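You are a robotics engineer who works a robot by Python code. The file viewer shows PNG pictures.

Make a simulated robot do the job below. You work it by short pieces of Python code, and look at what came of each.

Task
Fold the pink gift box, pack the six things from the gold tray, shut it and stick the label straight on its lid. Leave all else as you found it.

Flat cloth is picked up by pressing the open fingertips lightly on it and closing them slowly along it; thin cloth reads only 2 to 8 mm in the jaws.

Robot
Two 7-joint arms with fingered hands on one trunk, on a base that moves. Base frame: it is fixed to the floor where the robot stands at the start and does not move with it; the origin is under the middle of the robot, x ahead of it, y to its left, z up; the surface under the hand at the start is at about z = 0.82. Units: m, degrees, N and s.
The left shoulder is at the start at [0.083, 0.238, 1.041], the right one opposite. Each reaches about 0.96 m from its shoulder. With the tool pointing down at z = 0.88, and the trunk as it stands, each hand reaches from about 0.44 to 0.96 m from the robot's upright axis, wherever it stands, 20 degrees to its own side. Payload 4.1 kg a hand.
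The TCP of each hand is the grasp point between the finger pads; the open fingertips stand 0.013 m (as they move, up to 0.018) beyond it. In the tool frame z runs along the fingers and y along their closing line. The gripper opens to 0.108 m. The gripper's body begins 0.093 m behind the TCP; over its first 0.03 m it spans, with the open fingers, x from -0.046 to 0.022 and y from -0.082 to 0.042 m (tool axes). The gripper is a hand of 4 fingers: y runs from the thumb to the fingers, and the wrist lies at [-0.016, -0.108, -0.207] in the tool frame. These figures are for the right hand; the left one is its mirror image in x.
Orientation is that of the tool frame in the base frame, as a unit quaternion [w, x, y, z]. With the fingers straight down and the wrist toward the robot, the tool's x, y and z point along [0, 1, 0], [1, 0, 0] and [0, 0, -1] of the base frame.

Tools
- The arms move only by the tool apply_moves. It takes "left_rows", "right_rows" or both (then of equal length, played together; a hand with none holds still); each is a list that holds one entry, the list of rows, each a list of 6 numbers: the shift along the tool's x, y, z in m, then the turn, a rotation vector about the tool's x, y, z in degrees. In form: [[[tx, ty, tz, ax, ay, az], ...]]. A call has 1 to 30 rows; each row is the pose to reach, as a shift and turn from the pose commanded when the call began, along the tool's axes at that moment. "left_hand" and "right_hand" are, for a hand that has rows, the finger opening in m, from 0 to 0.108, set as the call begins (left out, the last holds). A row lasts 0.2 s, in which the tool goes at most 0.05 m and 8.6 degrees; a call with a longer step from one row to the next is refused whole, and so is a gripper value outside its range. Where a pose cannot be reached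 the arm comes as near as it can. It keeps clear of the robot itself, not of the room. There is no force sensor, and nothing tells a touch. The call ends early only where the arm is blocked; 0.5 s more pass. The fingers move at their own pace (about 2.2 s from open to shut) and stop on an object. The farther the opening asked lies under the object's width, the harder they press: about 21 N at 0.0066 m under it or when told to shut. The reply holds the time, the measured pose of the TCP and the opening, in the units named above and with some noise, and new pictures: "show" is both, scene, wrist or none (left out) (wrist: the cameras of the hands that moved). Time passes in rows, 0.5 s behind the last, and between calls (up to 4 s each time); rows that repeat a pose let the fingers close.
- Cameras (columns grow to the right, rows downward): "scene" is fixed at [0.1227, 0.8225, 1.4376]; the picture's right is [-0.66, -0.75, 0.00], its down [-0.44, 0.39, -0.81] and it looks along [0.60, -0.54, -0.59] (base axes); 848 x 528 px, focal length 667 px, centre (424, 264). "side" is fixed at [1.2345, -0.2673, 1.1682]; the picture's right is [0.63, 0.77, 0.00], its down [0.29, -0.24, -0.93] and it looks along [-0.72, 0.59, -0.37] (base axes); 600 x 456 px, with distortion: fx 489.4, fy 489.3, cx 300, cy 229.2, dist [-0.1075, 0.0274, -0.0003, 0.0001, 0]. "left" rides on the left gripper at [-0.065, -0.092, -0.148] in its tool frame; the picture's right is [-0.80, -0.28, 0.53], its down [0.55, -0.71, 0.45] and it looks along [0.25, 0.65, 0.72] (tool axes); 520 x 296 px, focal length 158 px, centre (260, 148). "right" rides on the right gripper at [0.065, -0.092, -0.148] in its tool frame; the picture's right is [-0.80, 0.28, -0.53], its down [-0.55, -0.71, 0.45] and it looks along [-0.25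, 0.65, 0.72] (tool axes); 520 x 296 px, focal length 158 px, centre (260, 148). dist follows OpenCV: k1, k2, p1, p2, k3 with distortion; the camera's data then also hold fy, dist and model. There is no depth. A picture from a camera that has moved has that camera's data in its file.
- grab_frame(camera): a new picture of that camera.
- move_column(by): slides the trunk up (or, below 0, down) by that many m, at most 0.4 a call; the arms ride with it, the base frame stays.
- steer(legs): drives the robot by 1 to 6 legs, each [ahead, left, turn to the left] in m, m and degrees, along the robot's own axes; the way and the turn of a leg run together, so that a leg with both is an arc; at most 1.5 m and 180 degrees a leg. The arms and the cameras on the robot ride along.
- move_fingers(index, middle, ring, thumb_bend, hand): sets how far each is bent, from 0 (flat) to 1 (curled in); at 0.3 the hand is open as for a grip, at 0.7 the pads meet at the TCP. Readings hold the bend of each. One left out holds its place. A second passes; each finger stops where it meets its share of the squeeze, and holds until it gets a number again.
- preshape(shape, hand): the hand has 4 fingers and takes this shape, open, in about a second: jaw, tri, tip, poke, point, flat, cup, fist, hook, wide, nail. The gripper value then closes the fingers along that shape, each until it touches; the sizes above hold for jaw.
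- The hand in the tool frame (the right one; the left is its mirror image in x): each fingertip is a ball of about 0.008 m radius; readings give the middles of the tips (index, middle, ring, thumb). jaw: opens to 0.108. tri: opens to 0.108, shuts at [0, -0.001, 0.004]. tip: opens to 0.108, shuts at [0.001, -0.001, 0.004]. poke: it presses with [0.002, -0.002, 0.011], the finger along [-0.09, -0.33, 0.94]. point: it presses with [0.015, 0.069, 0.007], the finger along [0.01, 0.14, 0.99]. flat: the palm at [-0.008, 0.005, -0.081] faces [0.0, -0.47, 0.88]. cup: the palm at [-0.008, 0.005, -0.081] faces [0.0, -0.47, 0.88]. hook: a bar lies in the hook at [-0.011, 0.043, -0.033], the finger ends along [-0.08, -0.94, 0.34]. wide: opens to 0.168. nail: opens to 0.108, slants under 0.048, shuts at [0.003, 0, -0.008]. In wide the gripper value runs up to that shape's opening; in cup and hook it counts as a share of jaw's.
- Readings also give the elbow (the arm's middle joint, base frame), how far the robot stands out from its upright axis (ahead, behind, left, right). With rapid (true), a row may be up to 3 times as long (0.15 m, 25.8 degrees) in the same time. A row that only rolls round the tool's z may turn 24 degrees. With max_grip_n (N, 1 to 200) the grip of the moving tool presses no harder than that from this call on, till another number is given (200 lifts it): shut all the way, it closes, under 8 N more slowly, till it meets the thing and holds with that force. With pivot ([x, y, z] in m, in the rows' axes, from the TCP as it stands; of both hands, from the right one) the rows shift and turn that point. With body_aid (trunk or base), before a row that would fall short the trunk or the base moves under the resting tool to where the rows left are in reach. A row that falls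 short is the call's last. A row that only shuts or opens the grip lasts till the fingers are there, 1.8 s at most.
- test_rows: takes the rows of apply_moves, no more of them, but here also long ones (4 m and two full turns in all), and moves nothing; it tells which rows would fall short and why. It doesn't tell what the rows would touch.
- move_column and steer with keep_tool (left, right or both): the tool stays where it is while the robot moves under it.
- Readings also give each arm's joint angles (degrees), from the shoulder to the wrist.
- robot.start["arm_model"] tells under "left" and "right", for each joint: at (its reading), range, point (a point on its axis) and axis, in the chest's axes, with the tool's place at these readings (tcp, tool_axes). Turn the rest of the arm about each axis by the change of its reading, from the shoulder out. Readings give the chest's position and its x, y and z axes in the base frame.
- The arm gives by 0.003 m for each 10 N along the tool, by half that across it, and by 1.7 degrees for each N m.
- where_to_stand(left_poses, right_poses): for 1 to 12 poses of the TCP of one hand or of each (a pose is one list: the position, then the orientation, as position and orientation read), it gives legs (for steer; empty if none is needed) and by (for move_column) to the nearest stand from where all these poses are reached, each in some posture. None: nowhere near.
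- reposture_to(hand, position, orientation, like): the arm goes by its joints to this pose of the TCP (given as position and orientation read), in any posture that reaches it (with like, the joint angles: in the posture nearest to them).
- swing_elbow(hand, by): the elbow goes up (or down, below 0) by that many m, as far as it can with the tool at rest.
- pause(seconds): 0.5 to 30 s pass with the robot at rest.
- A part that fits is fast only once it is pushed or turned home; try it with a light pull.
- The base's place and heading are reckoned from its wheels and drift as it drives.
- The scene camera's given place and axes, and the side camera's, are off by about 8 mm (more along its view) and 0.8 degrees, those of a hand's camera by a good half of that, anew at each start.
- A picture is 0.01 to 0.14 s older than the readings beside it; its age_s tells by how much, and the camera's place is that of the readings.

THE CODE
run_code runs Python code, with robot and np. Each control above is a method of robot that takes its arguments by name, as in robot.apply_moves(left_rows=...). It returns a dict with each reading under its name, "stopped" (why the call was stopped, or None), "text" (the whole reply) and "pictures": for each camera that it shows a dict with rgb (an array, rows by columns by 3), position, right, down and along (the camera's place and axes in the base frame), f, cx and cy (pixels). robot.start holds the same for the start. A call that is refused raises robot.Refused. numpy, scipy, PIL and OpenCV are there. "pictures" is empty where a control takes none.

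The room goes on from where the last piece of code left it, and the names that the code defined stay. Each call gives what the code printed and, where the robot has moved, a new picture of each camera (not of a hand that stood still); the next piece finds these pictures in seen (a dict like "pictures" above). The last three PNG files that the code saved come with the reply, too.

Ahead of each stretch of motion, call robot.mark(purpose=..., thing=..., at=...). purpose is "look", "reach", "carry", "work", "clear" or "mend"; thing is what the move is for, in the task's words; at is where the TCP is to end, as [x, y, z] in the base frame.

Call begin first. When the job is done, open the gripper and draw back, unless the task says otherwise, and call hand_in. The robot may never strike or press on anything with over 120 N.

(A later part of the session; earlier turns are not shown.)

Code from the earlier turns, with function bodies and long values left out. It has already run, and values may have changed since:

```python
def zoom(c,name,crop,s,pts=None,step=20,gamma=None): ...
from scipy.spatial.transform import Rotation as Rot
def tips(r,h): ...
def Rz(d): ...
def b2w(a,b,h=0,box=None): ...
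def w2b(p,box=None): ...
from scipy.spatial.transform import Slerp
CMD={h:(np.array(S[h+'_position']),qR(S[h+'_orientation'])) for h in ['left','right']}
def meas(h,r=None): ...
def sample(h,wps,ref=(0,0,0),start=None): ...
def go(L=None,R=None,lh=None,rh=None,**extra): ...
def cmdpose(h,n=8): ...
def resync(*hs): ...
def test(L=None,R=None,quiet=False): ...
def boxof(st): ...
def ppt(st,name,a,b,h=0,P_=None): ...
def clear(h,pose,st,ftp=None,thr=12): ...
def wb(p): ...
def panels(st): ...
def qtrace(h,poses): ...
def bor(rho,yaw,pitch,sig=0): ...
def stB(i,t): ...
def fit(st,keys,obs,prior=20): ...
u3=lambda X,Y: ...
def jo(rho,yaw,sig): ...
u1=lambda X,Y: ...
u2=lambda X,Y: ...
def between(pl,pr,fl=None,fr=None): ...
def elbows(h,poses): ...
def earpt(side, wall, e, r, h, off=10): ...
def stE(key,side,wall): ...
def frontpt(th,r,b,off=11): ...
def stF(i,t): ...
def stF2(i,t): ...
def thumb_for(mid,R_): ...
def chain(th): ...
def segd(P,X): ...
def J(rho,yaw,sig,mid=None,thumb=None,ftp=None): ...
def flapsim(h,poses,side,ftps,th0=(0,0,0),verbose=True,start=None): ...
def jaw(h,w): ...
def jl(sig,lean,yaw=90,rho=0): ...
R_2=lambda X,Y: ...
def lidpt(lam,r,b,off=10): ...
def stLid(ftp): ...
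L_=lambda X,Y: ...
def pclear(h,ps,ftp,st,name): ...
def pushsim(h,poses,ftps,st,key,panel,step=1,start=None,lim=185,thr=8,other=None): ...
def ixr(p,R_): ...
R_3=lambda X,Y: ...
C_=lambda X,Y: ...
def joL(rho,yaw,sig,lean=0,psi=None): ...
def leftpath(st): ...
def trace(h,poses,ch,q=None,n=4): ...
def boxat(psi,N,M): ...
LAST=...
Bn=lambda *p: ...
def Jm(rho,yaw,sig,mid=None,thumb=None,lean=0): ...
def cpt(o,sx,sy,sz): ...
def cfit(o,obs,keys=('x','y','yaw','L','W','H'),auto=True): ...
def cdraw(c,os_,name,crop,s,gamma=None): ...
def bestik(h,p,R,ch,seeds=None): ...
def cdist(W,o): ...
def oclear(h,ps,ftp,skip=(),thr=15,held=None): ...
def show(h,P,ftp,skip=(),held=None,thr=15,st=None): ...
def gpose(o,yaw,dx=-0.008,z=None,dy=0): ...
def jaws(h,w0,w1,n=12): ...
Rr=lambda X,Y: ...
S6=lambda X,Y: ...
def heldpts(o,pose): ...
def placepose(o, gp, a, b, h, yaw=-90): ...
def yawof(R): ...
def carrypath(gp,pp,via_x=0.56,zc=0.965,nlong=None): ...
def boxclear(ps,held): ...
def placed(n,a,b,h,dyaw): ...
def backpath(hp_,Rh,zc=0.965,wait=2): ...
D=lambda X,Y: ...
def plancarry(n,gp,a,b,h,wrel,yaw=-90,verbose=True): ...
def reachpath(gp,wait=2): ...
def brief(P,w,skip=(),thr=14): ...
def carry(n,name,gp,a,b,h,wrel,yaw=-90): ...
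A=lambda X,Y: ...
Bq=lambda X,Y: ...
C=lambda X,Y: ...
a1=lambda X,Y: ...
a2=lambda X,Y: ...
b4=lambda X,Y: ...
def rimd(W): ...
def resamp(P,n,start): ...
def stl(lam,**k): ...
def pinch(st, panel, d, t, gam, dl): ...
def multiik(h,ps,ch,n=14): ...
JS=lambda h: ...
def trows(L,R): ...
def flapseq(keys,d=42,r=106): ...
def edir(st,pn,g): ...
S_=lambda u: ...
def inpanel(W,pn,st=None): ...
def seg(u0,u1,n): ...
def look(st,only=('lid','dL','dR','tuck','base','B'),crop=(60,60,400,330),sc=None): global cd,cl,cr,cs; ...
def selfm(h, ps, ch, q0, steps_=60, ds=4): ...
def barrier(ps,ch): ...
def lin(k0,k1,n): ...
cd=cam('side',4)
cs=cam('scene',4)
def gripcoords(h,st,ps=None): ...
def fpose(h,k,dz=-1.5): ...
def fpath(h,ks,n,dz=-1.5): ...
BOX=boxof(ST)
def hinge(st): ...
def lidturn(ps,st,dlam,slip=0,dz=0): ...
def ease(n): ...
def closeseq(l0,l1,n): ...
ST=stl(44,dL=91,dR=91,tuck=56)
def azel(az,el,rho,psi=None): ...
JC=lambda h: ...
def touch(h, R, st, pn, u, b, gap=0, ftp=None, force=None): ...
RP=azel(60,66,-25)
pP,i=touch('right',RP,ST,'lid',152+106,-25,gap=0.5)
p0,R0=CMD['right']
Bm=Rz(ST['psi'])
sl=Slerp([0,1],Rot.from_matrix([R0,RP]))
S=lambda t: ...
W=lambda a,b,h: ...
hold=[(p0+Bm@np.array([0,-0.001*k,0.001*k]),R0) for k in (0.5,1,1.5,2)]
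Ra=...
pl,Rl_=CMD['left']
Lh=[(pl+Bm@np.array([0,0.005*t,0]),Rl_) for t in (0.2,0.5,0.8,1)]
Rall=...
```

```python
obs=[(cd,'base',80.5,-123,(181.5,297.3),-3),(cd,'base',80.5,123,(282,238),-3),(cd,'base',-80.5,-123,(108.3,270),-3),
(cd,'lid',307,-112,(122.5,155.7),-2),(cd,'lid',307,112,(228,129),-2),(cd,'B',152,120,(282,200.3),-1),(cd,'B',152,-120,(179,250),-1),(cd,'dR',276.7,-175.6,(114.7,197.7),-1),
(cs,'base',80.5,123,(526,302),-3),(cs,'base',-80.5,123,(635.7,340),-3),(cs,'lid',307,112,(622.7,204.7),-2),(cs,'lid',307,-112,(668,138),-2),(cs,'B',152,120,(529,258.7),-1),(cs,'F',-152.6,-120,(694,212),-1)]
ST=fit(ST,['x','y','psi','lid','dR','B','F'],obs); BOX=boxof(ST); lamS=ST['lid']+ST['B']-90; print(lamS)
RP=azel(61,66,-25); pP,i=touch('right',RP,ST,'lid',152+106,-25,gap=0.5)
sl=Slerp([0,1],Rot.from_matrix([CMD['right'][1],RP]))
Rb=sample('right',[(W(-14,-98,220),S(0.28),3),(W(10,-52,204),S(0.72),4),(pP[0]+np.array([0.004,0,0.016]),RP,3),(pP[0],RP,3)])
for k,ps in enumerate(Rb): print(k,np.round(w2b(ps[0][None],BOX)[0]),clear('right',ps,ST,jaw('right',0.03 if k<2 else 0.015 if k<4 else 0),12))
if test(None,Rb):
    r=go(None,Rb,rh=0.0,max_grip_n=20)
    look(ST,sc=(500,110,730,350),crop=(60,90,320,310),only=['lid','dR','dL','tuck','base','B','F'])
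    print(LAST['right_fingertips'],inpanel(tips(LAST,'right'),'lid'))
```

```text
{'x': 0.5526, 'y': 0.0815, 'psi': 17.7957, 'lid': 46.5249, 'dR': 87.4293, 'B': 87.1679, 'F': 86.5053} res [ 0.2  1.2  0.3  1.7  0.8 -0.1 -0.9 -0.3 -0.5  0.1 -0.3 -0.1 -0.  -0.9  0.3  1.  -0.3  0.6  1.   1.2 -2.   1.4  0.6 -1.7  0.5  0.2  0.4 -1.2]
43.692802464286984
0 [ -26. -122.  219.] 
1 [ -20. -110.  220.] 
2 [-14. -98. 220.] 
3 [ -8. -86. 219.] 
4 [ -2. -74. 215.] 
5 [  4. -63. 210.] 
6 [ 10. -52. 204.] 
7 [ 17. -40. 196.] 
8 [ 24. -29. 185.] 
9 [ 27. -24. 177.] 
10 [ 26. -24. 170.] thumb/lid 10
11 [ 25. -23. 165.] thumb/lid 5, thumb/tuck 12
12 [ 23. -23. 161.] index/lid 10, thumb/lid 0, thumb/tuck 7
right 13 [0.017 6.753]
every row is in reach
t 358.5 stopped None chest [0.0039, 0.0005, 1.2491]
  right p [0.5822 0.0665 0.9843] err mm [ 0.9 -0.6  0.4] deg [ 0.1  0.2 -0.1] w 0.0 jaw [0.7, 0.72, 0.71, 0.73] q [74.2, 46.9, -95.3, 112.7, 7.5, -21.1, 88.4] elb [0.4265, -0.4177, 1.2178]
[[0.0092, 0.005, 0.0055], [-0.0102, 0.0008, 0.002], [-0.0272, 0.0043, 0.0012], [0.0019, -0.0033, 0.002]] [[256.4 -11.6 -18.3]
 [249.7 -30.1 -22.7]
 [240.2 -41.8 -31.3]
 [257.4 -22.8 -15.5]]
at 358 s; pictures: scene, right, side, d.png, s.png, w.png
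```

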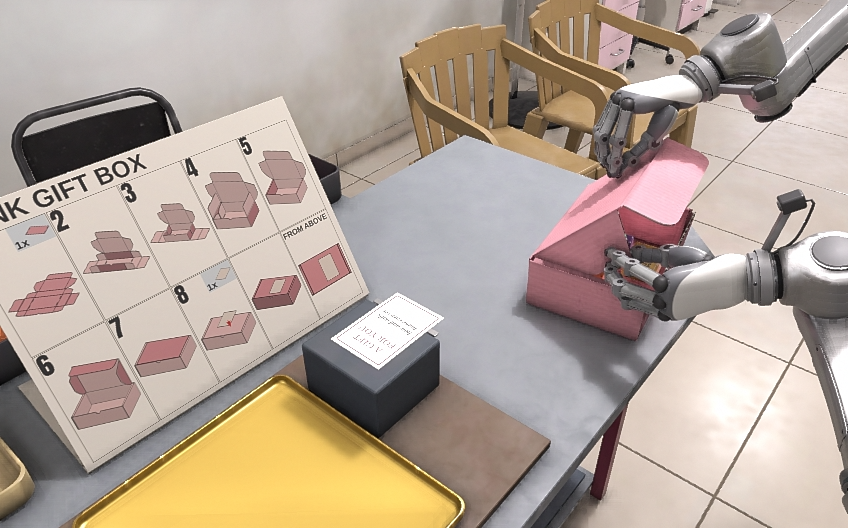

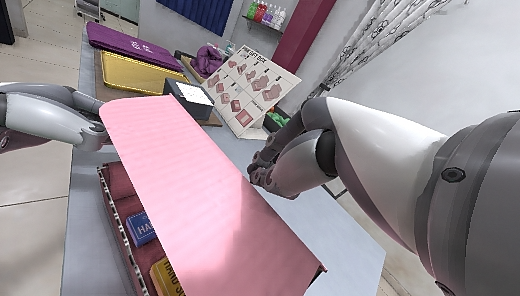

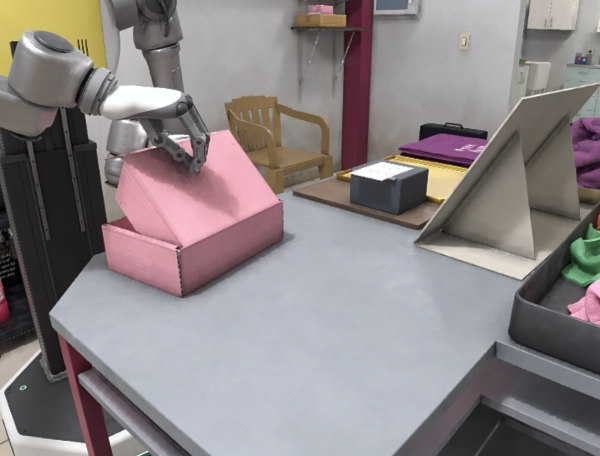

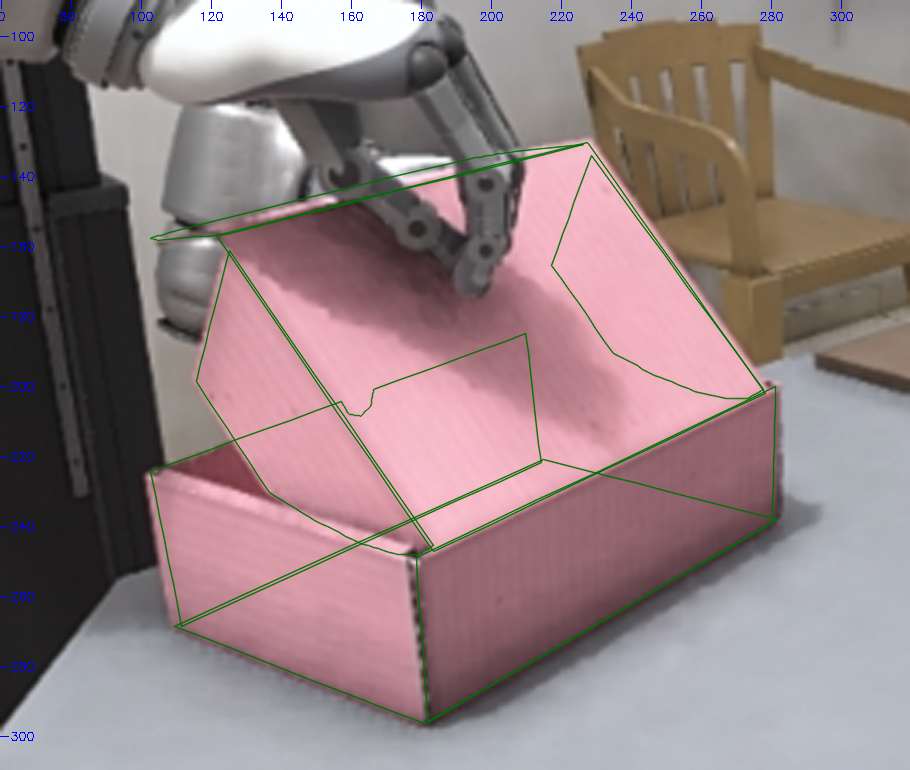

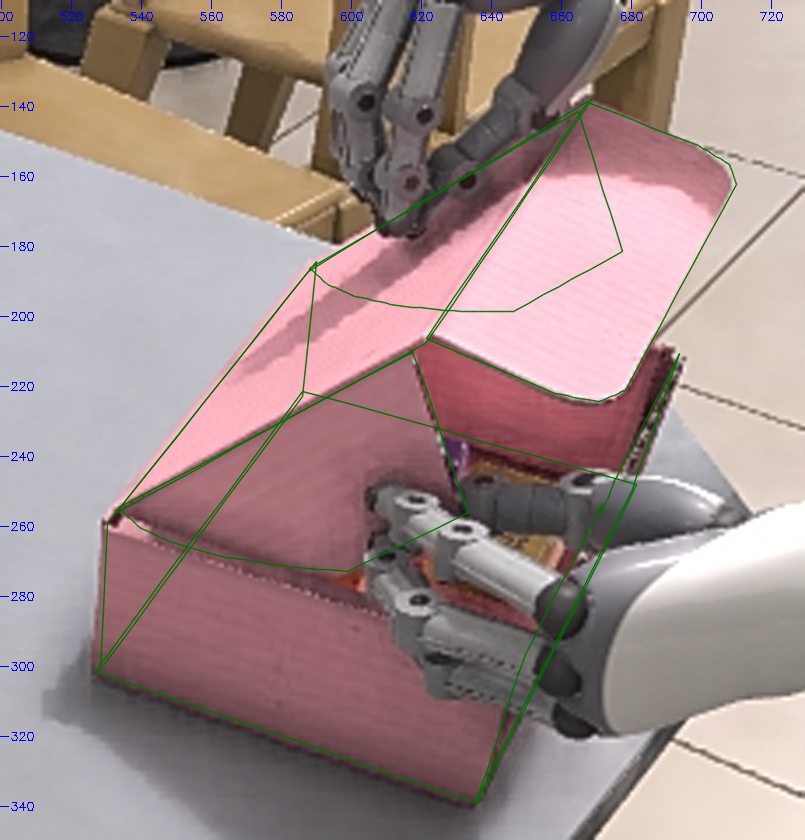

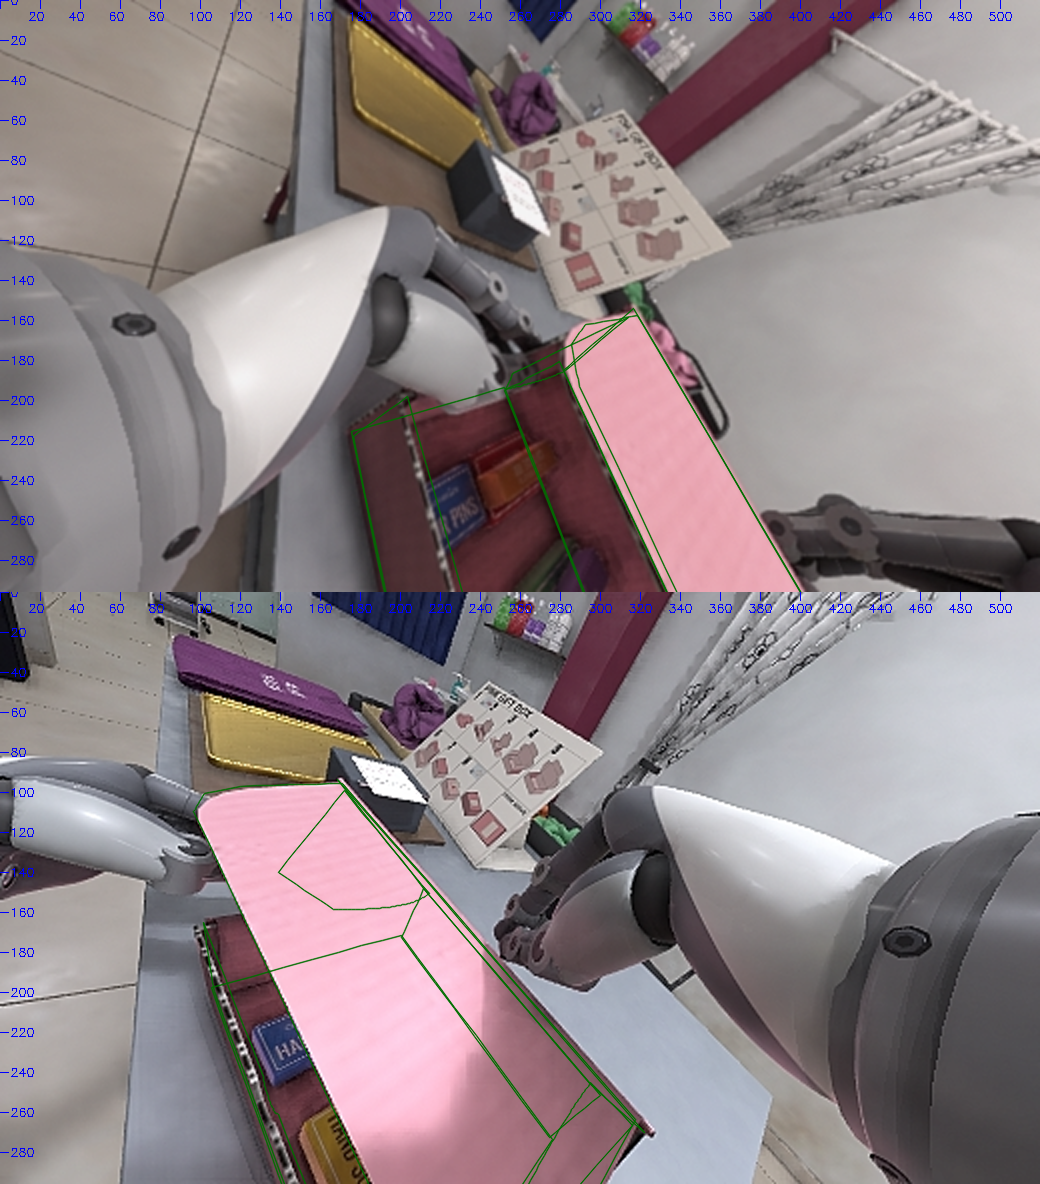

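```python
FC={'right':np.array(LAST['right_fingertips'])}; FC['left']=FC['right']*[-1,1,1]
JC=lambda h:FC[h]
ST['dL']=ST['dR']=89
def rpress(lam,r=106,b=-25,gap=0,st=None): 
    s_=dict(st or ST); s_['lid']=lam+90-s_['B']; return touch('right',RP,s_,'lid',152+r,b,gap)[0]
RT=azel(-18,42,12)
def lpush(lam,t,d=38,b=15,gap=0,R_=None,st=None):
    R_=RT if R_ is None else R_; s_=dict(st or ST,tuck=t); s_['lid']=lam+90-s_['B']
    n=-(Rz(s_['psi'])@panels(s_)['tuck'][0][:3,:3])[:,2]; T=FC['left']@R_.T; c=T[[0,1,3]].mean(0)
    return ppt(s_,'tuck',306+d,b,-2.5)-c+n*(0.008+gap/1000-((T-c)@n).min()),R_
p0,R0=CMD['left']; print(np.round(w2b(p0[None],BOX)),np.round(w2b(meas('left')[0][None],BOX)),np.degrees(Rot.from_matrix(RT@R0.T).magnitude()))
Bm=Rz(ST['psi']); sl=Slerp([0,1],Rot.from_matrix([R0,RT])); S=lambda t:sl(t).as_matrix()
hold=[(p0+Bm@np.array([0,0.001*k,0.0012*k]),R0) for k in (0.5,1,1.5,2)]
pT=lpush(54,56,gap=6); print(np.round(w2b(pT[0][None],BOX)))
La=hold+sample('left',[(W(-62,125,124),S(0.0),3),(W(-78,156,142),S(0.12),3),(W(-92,156,185),S(0.36),3),(W(-100,100,205),S(0.68),4),(pT[0]+Bm@[-0.008,0.012,0.016],S(0.97),4),(pT[0],RT,2)],start=hold[-1])
lams=np.r_[[lamS]*10,lamS+(54-lamS)*ease(7),[54]*6]
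pr0=CMD['right']; pr1=rpress(lamS)
Ra=[(pr0[0]*(1-t)+pr1[0]*t,RP) for t in (0.5,1,1,1,1,1,1,1,1,1)]+[rpress(l) for l in lams[10:]]
for k,(a,b,l) in enumerate(zip(La,Ra,lams)): print(k,round(l),np.round(w2b(a[0][None],BOX)[0]),clear('left',a,stl(l),jaw('left',0.03) if k<16 else FC['left'],12),'|',clear('right',b,stl(l),FC['right'],6),between(a,b))
print(test(La,Ra))
seqT=[(54,56),(55,70),(56,85),(57,100),(62,100),(66,100),(69,99),(72,97)]
Lb=[lpush(*k) for k in seqT]; Rb=[rpress(k[0]) for k in seqT]
for k,a,b in zip(seqT,Lb,Rb):
    s_=stl(k[0],tuck=k[1]); print(k,np.round(w2b(a[0][None],BOX)[0]),'tip',np.round(w2b(ppt(s_,'tuck',373,0,-2.5)[None],BOX)[0]),clear('left',a,s_,FC['left'],10),between(a,b))
print(trows(La[::2]+Lb,Ra[::2]+Rb))
print('F top inner',np.round(w2b(ppt(ST,'F',-152.6,0,0.5)[None],BOX),1))
```

```text
[[-32. 113. 111.]] [[-31. 116. 112.]] 90.23310445648093
[[-87.  16. 168.]]
0 44 [-32. 114. 112.] middle/dL 12, thumb/dL 10, ring/eFL 8, ring/oL 5, ring/sL 5, ring/iL 10 | index/lid 5, thumb/lid 2 119
1 44 [-32. 114. 112.] thumb/dL 10, ring/eFL 9, ring/oL 5, ring/sL 5, ring/iL 11 | index/lid 3, thumb/lid 0, thumb/tuck 6 119
2 44 [-32. 115. 113.] thumb/dL 9, ring/eFL 10, ring/oL 6, ring/sL 6, ring/iL 12 | index/lid 3, thumb/lid 0, thumb/tuck 6 119
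3 44 [-32. 115. 114.] thumb/dL 9, ring/eFL 11, ring/oL 7, ring/sL 7 | index/lid 3, thumb/lid 0, thumb/tuck 6 120
4 44 [-43. 119. 116.] thumb/dL 6, ring/oL 11, ring/sL 11 | index/lid 3, thumb/lid 0, thumb/tuck 6 126
5 44 [-53. 122. 120.] thumb/dL 6 | index/lid 3, thumb/lid 0, thumb/tuck 6 133
6 44 [-62. 125. 124.] thumb/dL 11 | index/lid 3, thumb/lid 0, thumb/tuck 6 139
7 44 [-69. 134. 129.]  | index/lid 3, thumb/lid 0, thumb/tuck 6 149
8 44 [-73. 148. 135.]  | index/lid 3, thumb/lid 0, thumb/tuck 6 163
9 44 [-78. 156. 142.]  | index/lid 3, thumb/lid 0, thumb/tuck 6 172
10 45 [-84. 157. 155.]  | index/lid 3, thumb/lid 0 175
11 46 [-89. 157. 172.]  | index/lid 3, thumb/lid 0 178
12 48 [-92. 156. 185.]  | index/lid 3, thumb/lid 0 179
13 50 [-93. 149. 192.]  | index/lid 3, thumb/lid 0 173
14 51 [-96. 135. 199.]  | index/lid 3, thumb/lid 0 161
15 53 [-98. 117. 203.]  | index/lid 3, middle/lid 6, thumb/lid 0 147
16 54 [-100.  100.  205.]  | index/lid 2, middle/lid 6, thumb/lid 0 134
17 54 [-101.   82.  203.]  | index/lid 2, middle/lid 6, thumb/lid 0 120
18 54 [-100.   60.  198.]  | index/lid 2, middle/lid 6, thumb/lid 0 106
19 54 [-98.  41. 191.]  | index/lid 2, middle/lid 6, thumb/lid 0 91
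20 54 [-95.  28. 184.]  | index/lid 2, middle/lid 6, thumb/lid 0 76
21 54 [-91.  20. 176.]  | index/lid 2, middle/lid 6, thumb/lid 0 67
22 54 [-87.  16. 168.] index/tuck 10, middle/tuck 7, ring/tuck 6, thumb/tuck 8 | index/lid 2, middle/lid 6, thumb/lid 0 63
left 23 [0.022 7.219]
right 23 [0.003 0.   ]
every row is in reach
True
(54, 56) [-84.  16. 162.] tip [-105.    0.  141.] index/tuck 4, middle/tuck 1, ring/tuck 0, thumb/tuck 2 64
(55, 70) [-85.  16. 151.] tip [-99.  -0. 123.] index/tuck 4, middle/tuck 2, ring/tuck 0, thumb/tuck 4 65
(56, 85) [-83.  16. 139.] tip [-88.   0. 107.] index/tuck 4, middle/tuck 3, ring/tuck 0, thumb/tuck 6 64
(57, 100) [-78.  16. 128.] tip [-74.  -0.  95.] index/tuck 4, middle/tuck 4, ring/tuck 0, thumb/tuck 8 61
(62, 100) [-82.  16. 114.] tip [-75.  -0.  81.] index/tuck 4, middle/tuck 4, ring/tuck 0, thumb/tuck 9 62
(66, 100) [-85.  16. 103.] tip [-76.   0.  70.] index/tuck 3, middle/tuck 4, ring/tuck 0, thumb/tuck 9 62
(69, 99) [-87.  16.  95.] tip [-77.   0.  62.] thumb/F 10, index/tuck 3, middle/tuck 5, ring/tuck 0, thumb/tuck 9 62
(72, 97) [-89.  16.  87.] tip [-78.   0.  54.] index/F 7, middle/F 2, ring/F 3, thumb/F 3, index/tuck 3, middle/tuck 5, ring/tuck 0, thumb/tuck 9 63
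every row is in reach
F top inner [[-82.   -0.   72.6]]
at 358 s; pictures: scene, side
```

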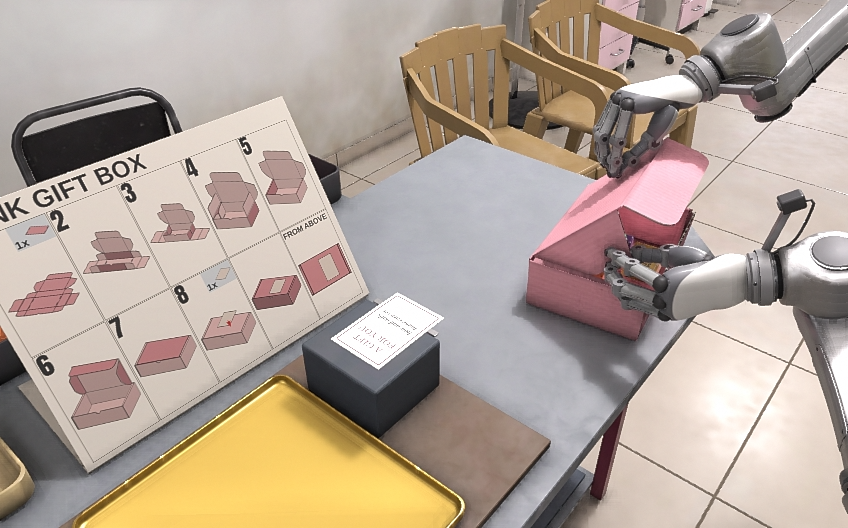

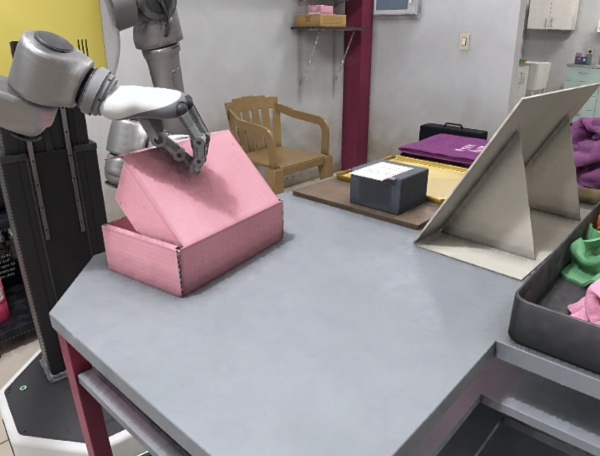

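```python
RT=azel(-11,42,6); sl=Slerp([0,1],Rot.from_matrix([R0,RT]))
pT=lpush(54,56,gap=6)
La=hold+sample('left',[(W(-62,123,124),S(0.0),3),(W(-78,156,142),S(0.12),3),(W(-92,156,185),S(0.36),3),(W(-100,100,205),S(0.68),4),(pT[0]+Bm@[-0.008,0.012,0.016],S(0.97),4),(pT[0],RT,2)],start=hold[-1])
lams=np.r_[[lamS]*9,lamS+(54-lamS)*ease(5),[54]*9]
Ra=[(pr0[0]*(1-t)+pr1[0]*t,RP) for t in (0.5,1,1,1,1,1,1,1,1)]+[rpress(l) for l in lams[9:]]
for k,(a,b,l) in enumerate(zip(La,Ra,lams)): 
    c=clear('left',a,stl(l),jaw('left',0.03) if k<16 else FC['left'],12)
    if c: print(k,c)
Lb=[lpush(*k) for k in seqT]
for k,a in zip(seqT,Lb): print(k,clear('left',a,stl(k[0],tuck=k[1]),FC['left'],10))
print(trows(La[::2]+Lb,Ra[::2]+Rb))
if test(La,Ra,quiet=True):
    robot.mark(purpose='reach',thing='tuck of the pink gift box',at=[float(v) for v in pT[0]])
    r=go(La[:14],Ra[:14],lh=0.03)
    sB=stl(54); look(sB,sc=(500,110,730,350),crop=(60,90,320,310),only=['lid','dR','dL','tuck','base','B','F'])
    print(LAST['right_fingertips'],inpanel(tips(LAST,'right'),'lid',sB))
```

```text
0 middle/dL 12, thumb/dL 10, ring/eFL 8, ring/oL 5, ring/sL 5, ring/iL 10
1 thumb/dL 10, ring/eFL 9, ring/oL 5, ring/sL 5, ring/iL 11
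2 thumb/dL 9, ring/eFL 10, ring/oL 6, ring/sL 6, ring/iL 12
3 thumb/dL 9, ring/eFL 11, ring/oL 7, ring/sL 7
4 thumb/dL 8, ring/oL 10, ring/sL 10
5 thumb/dL 7
22 index/tuck 8, middle/tuck 7, ring/tuck 7, thumb/tuck 6
(54, 56) index/tuck 2, middle/tuck 1, ring/tuck 1, thumb/tuck 0
(55, 70) index/tuck 1, middle/tuck 1, ring/tuck 0, thumb/tuck 1
(56, 85) index/tuck 1, middle/tuck 2, ring/tuck 0, thumb/tuck 4
(57, 100) index/tuck 1, middle/tuck 3, ring/tuck 0, thumb/tuck 6
(62, 100) index/tuck 1, middle/tuck 3, ring/tuck 0, thumb/tuck 6
(66, 100) index/tuck 1, middle/tuck 3, ring/tuck 0, thumb/tuck 7
(69, 99) thumb/F 9, index/tuck 1, middle/tuck 3, ring/tuck 0, thumb/tuck 7
(72, 97) index/F 6, middle/F 3, ring/F 5, thumb/F 2, index/tuck 1, middle/tuck 3, ring/tuck 0, thumb/tuck 7
every row is in reach
t 361.9 stopped None chest [0.0032, 0.0002, 1.2475]
  left p [0.418  0.2026 1.0171] err mm [-0.1  7.9  1.3] deg [-0.4  0.1 -1.8] w 0.0304 jaw [0.59, 0.59, 0.59, 0.58] q [-6.8, 27.3, -55.6, 138.9, -73.5, -89.0, 120.6] elb [0.0398, 0.3928, 0.8952]
  right p [0.5669 0.0611 0.9686] err mm [1.1 2.1 0.6] deg [ 0.   0.2 -0.1] w 0.0 jaw [0.69, 0.72, 0.71, 0.73] q [71.0, 47.6, -94.5, 114.5, 5.0, -22.5, 87.9] elb [0.4151, -0.4265, 1.202]
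[[0.0084, 0.0053, 0.0055], [-0.0102, 0.0008, 0.002], [-0.0272, 0.0043, 0.0012], [0.0022, -0.0018, 0.0006]] [[254.9 -12.6 -14.8]
 [248.2 -30.6 -17.6]
 [237.3 -42.3 -24.4]
 [257.6 -22.8 -13.9]]
at 362 s; pictures: scene, right, left, side, d.png, s.png, w.png
```

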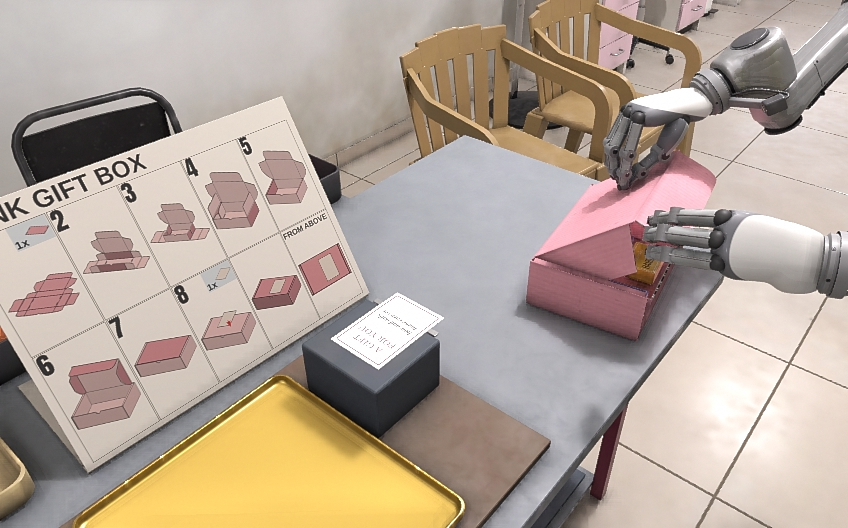

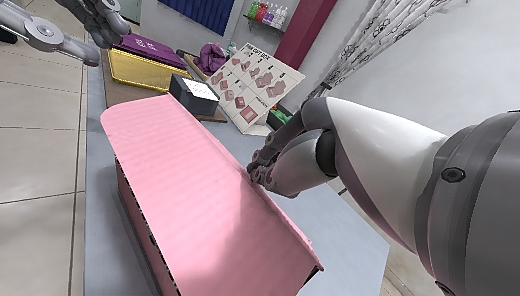

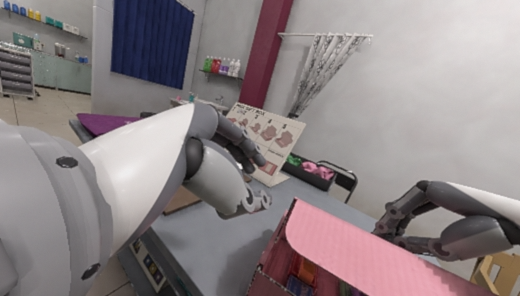

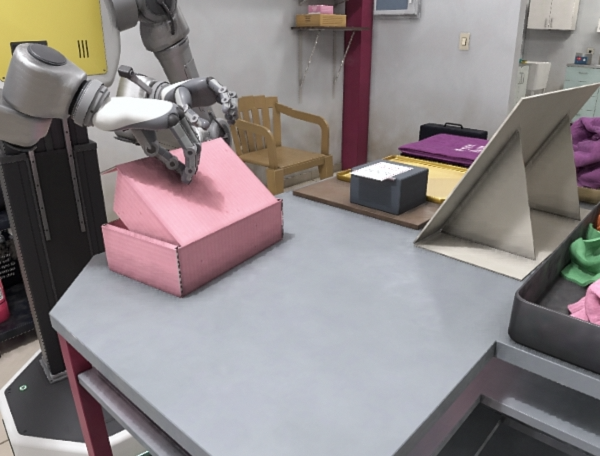

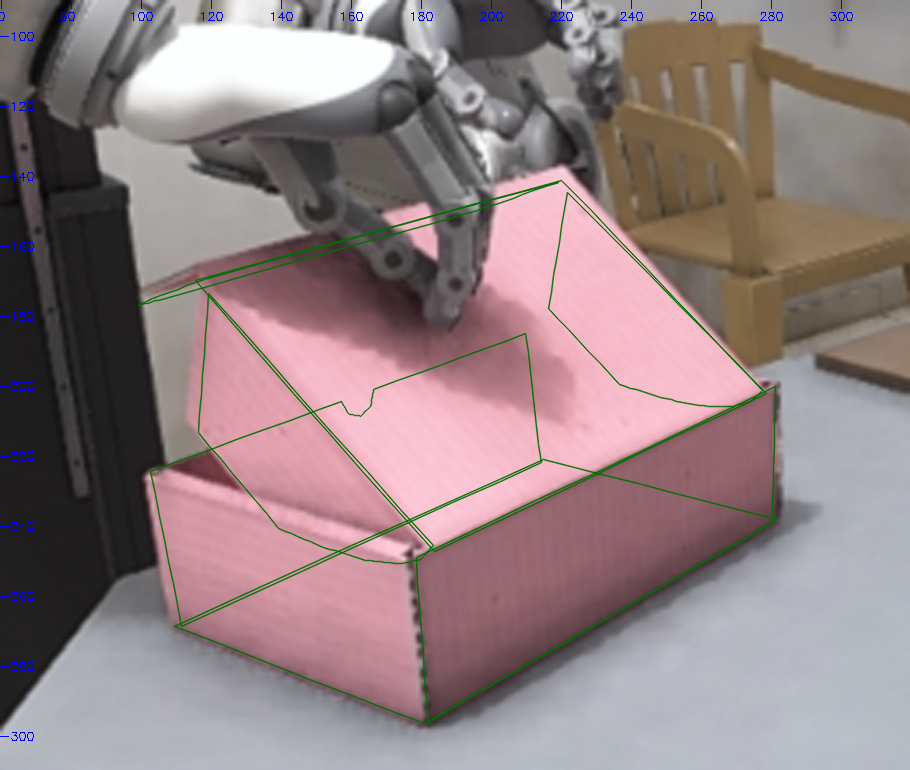

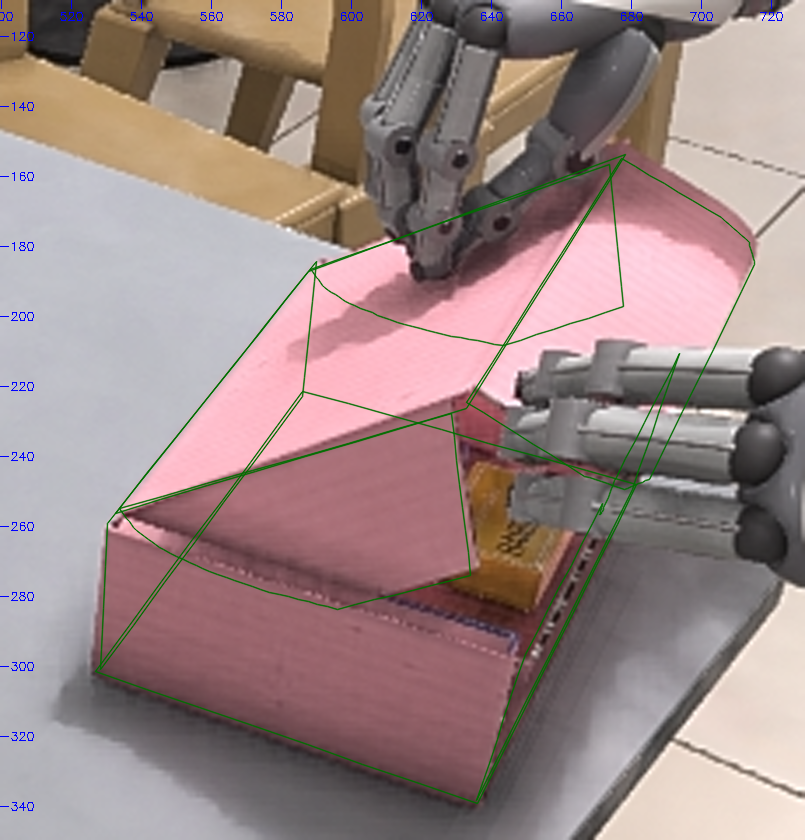

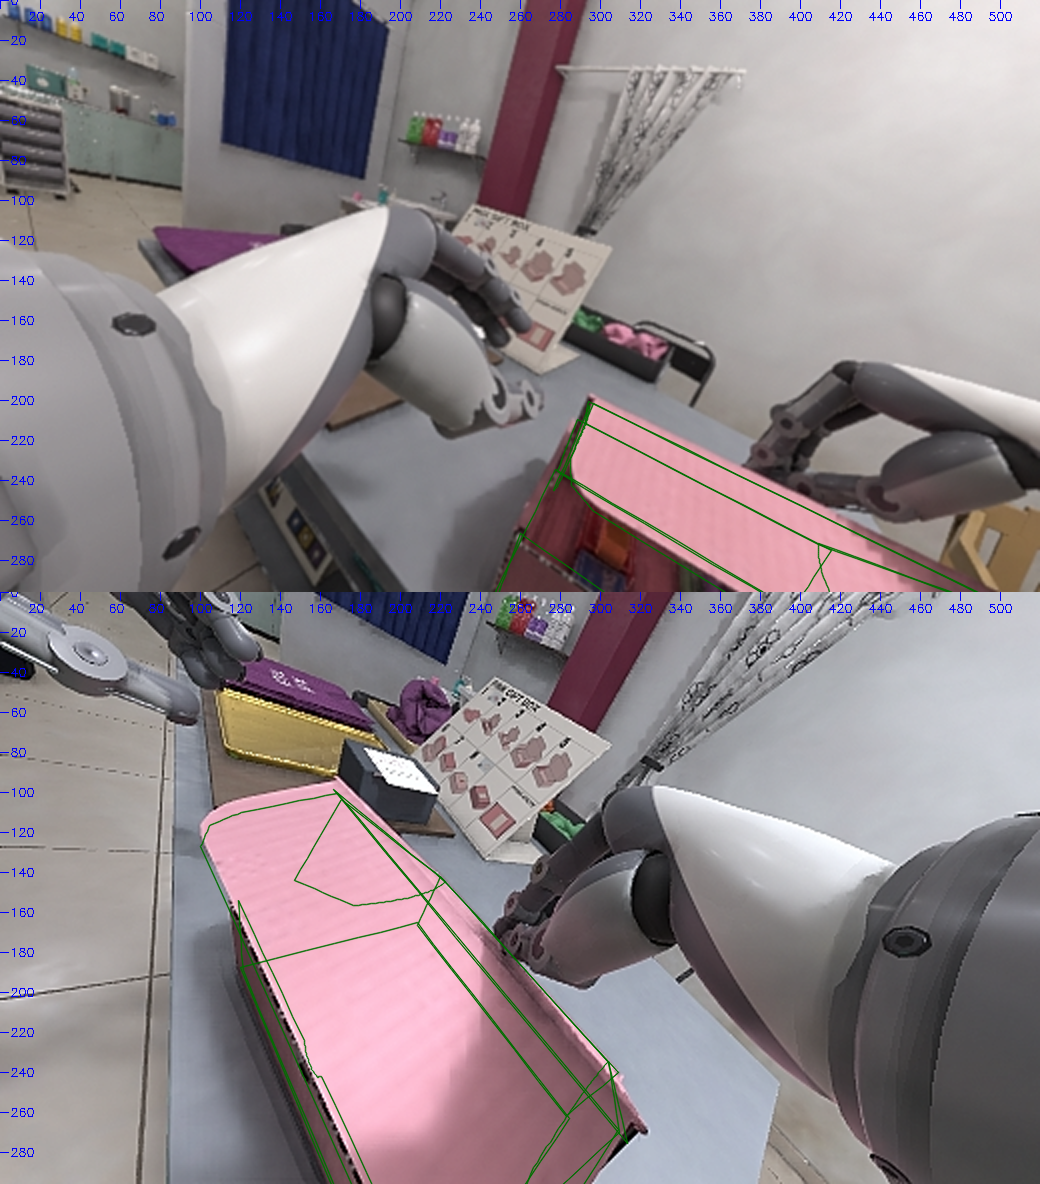

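```python
ST=stl(52.6); ST['B']=87.5; ST=stl(52.6)
pT=lpush(52.6,56,gap=5); sl=Slerp([0,1],Rot.from_matrix([CMD['left'][1],RT]))
La=sample('left',[(W(-100,96,205),S(0.45),3),(pT[0]+Bm@[-0.008,0.012,0.016],S(0.95),4),(pT[0],RT,2)])
for k,a in enumerate(La): print(k,np.round(w2b(a[0][None],BOX)[0]),clear('left',a,ST,jaw('left',0.03) if k<3 else FC['left'],15))
if test(La):
    r=go(La,None,lh=0.0,max_grip_n=20)
    look(ST,sc=(500,110,730,350),crop=(60,90,320,310),only=['lid','dR','dL','tuck','base','B','F'])
    print(LAST['left_fingertips'],inpanel(tips(LAST,'left'),'tuck'))
```

```text
0 [-97. 131. 199.] 
1 [-99. 113. 204.] 
2 [-100.   96.  205.] 
3 [-100.   77.  203.] 
4 [-98.  57. 198.] 
5 [-96.  40. 192.] 
6 [-92.  28. 185.] 
7 [-88.  20. 178.] thumb/tuck 15
8 [-84.  16. 169.] index/tuck 7, middle/tuck 6, ring/tuck 6, thumb/tuck 5
left 9 [0.02  7.808]
every row is in reach
t 364.4 stopped None chest [0.0038, 0.001, 1.2464]
  left p [0.4626 0.076  0.9935] err mm [-5.3  5.1  0.8] deg [-0.2  0.1 -1.7] w 0.0 jaw [0.7, 0.72, 0.71, 0.72] q [11.3, 20.0, -67.0, 129.9, -64.7, -90.0, 70.6] elb [0.1595, 0.3423, 0.8868]
[[-0.0038, 0.0057, 0.0057], [0.0104, 0.0007, 0.0031], [0.0267, 0.0042, -0.0003], [-0.0017, -0.004, 0.0021]] [[342.1  17.3 -18.7]
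 [346.   32.  -16.8]
 [342.6  48.5 -19.4]
 [352.   20.4 -16.9]]
at 364 s; pictures: scene, left, side, d.png, s.png, w.png
```

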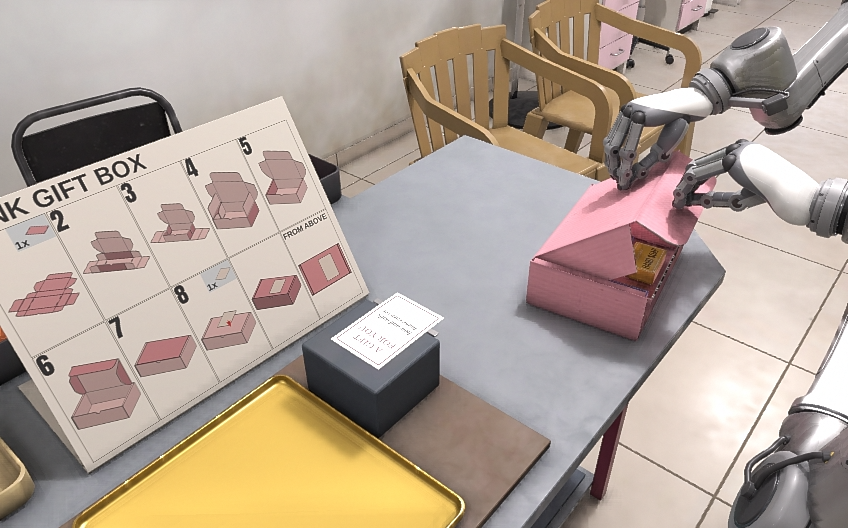

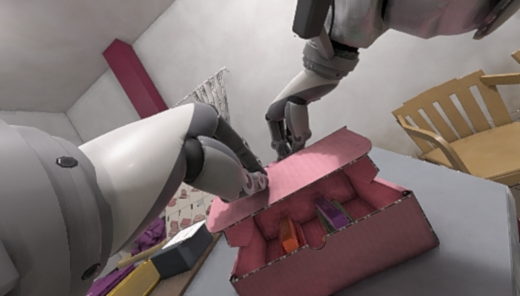

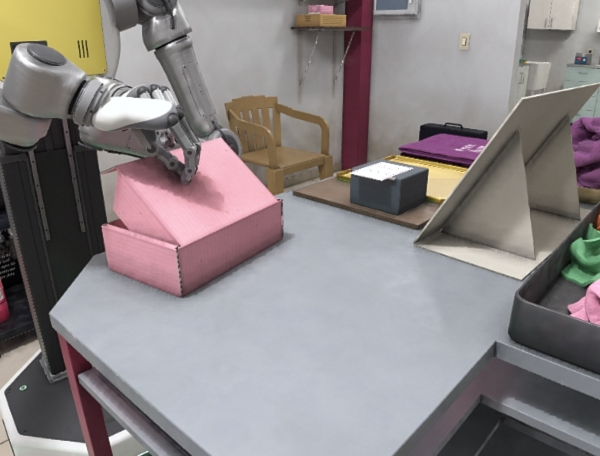

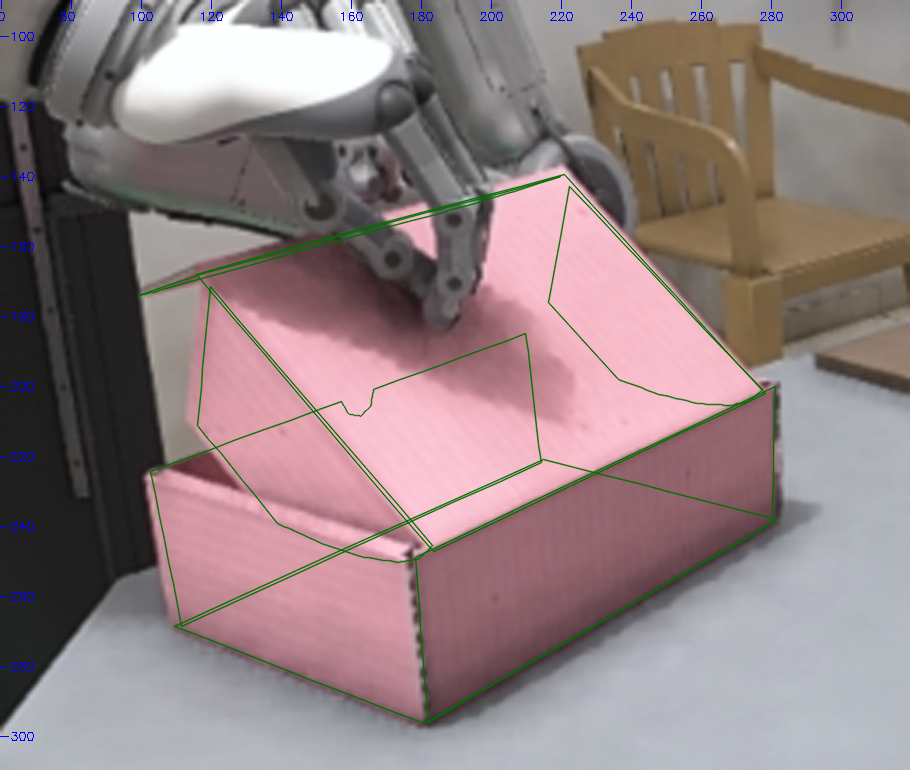

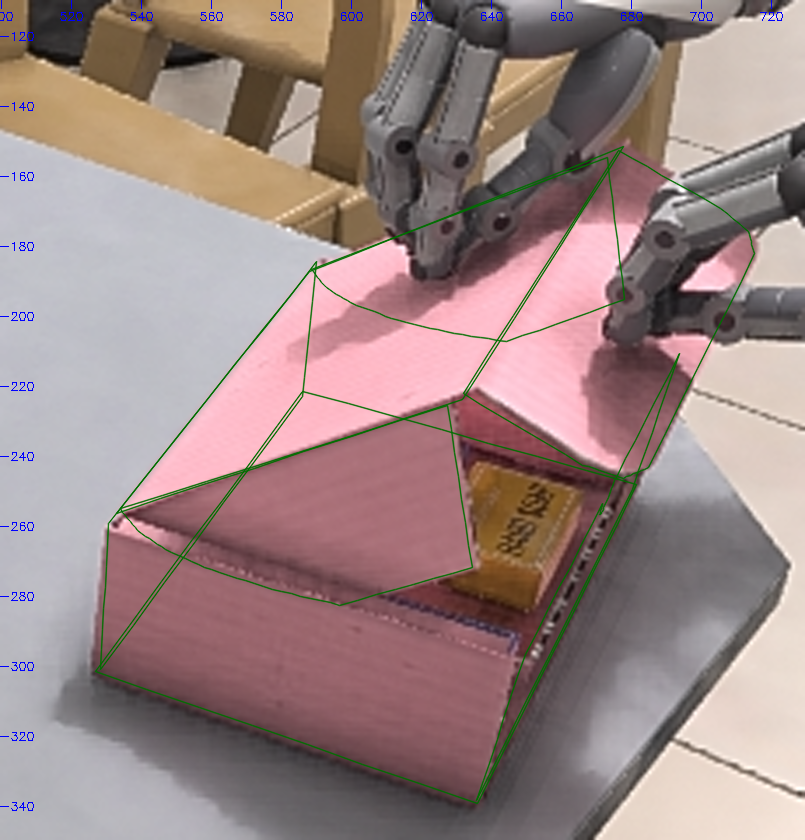

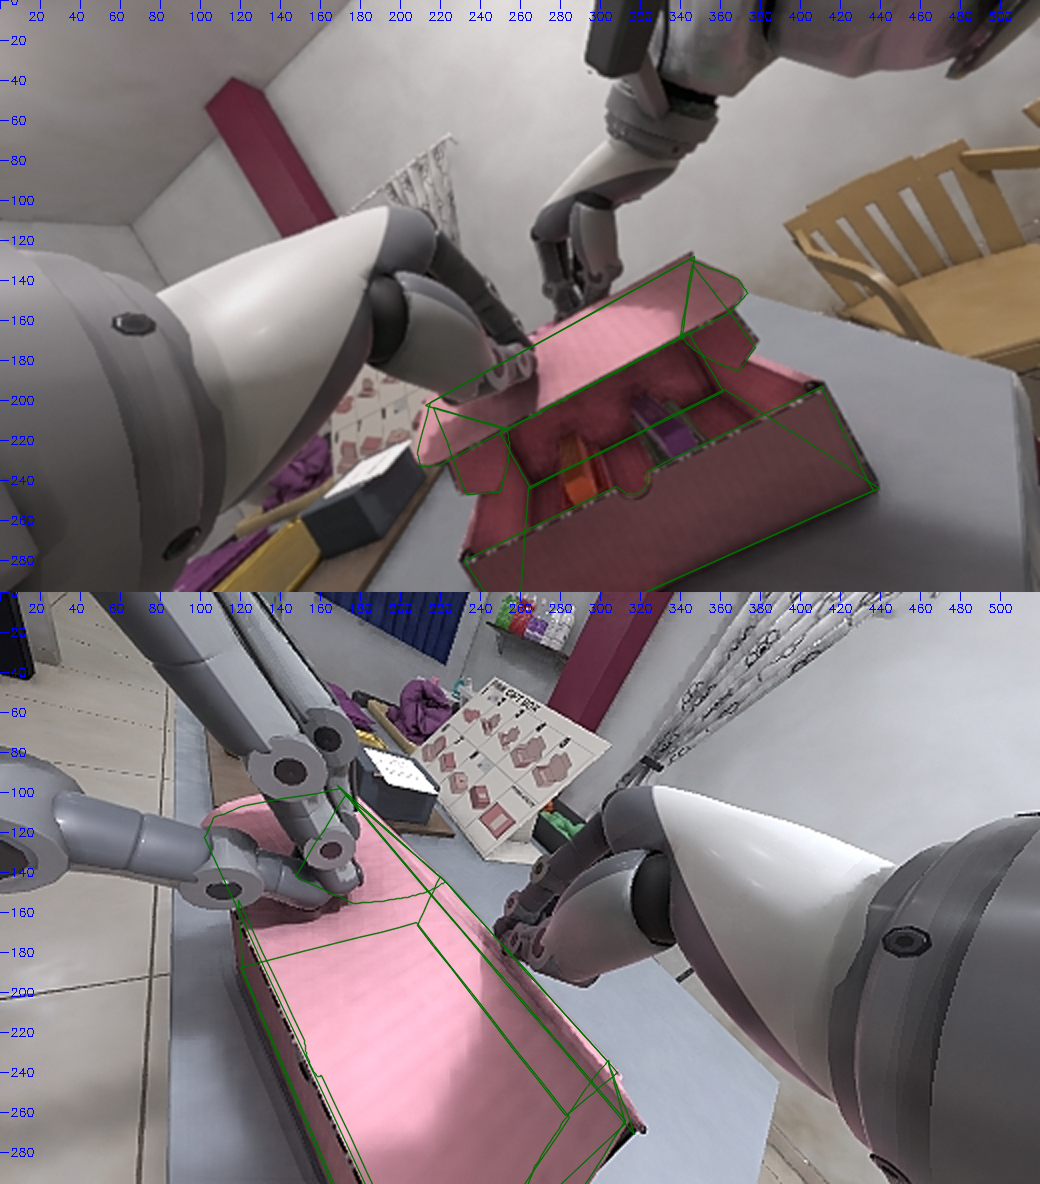

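```python
for h in ('left','right'):
    p,R=cmdpose(h); print(h,np.round((p-CMD[h][0])*1000,1),np.round(np.degrees(Rot.from_matrix(R@CMD[h][1].T).as_rotvec()),2))
```

```text
left [-4.1  6.1  1.2] [-0.22  0.08 -1.93]
right [0.4 0.5 0.2] [ 0.05 -0.02 -0.01]
at 364 s; pictures: scene, side
```

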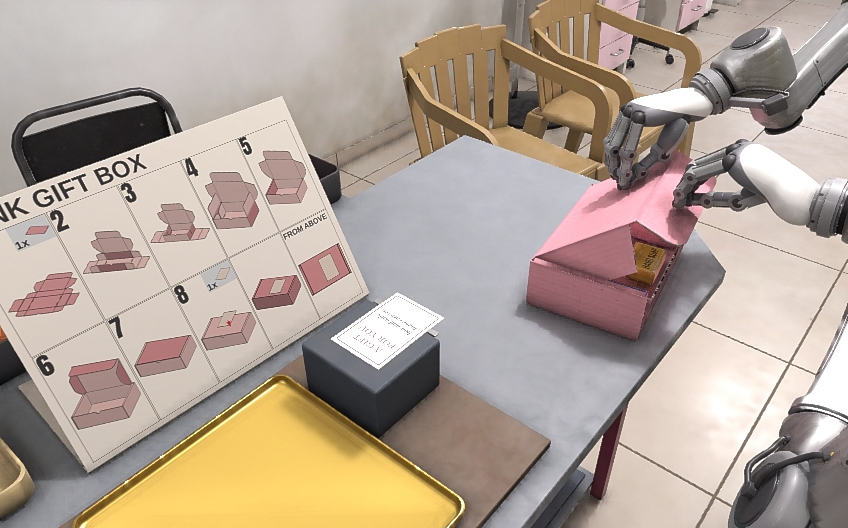

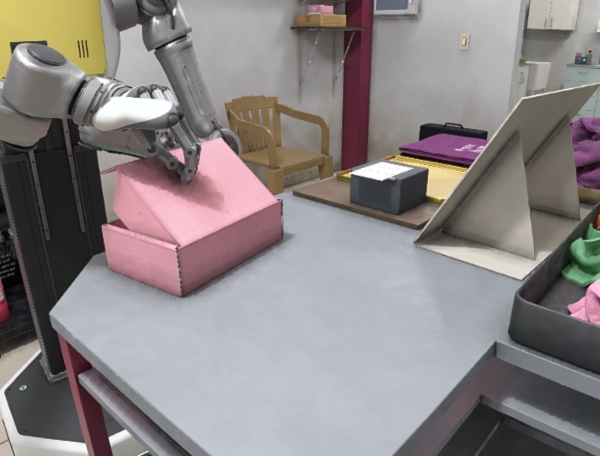

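```python
resync('left'); FC['left']=np.array(LAST['left_fingertips'])
def blend(h,P,first):
    dp=CMD[h][0]-first[0]; dr=Rot.from_matrix(CMD[h][1]@first[1].T).as_rotvec(); n=len(P)
    return [(p+dp*max(0,1-(i+1)/(0.5*n)),Rot.from_rotvec(dr*max(0,1-(i+1)/(0.5*n))).as_matrix()@R) for i,(p,R) in enumerate(P)]
u=ease(8); ks=[(52.6+3.4*t,50+51*t) for t in u]
La=blend('left',[lpush(l,t,d=40,b=10) for l,t in ks],lpush(52.6,50,d=40,b=10))
Ra=blend('right',[rpress(l+1.4) for l,t in ks],rpress(54))
print(np.round((CMD['right'][0]-rpress(54)[0])*1000,1))
if test(La,Ra):
    robot.mark(purpose='work',thing='tuck of the pink gift box',at=[float(v) for v in La[-1][0]])
    r=go(La,Ra)
    sB=stl(56,tuck=98); look(sB,sc=(500,110,730,350),crop=(60,90,320,310),only=['lid','dR','dL','tuck','base','B','F'])
    print(LAST['left_fingertips'],inpanel(tips(LAST,'left'),'tuck',sB))
```

```text
resync left [-4.2  6.   1.2] [-0.21  0.08 -1.93]
[ 0.4  0.1 -0. ]
left 8 [0.008 0.486]
right 8 [0.001 0.   ]
every row is in reach
t 366.5 stopped None chest [0.0031, 0.0, 1.2474]
  left p [0.4756 0.0669 0.9532] err mm [-2.1  0.1  1.8] deg [ 0.3 -0.1 -0.1] w 0.0 jaw [0.7, 0.72, 0.71, 0.73] q [10.6, 19.8, -67.2, 121.6, -66.5, -87.8, 78.0] elb [0.1531, 0.3395, 0.8852]
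  right p [0.563  0.0582 0.9641] err mm [1.4 0.6 0.9] deg [-0.   0.1  0. ] w 0.0 jaw [0.69, 0.72, 0.71, 0.72] q [69.8, 47.8, -94.3, 115.1, 4.2, -23.0, 87.7] elb [0.4174, -0.4332, 1.1957]
[[-0.0017, 0.0062, 0.006], [0.0116, -0.0004, 0.0016], [0.0267, 0.0042, -0.0003], [-0.0017, -0.004, 0.0021]] [[341.3   6.9 -10.5]
 [346.5  20.9 -14.6]
 [341.7  36.  -12.9]
 [350.    7.8 -17. ]]
at 366 s; pictures: scene, right, left, side, d.png, s.png, w.png
```

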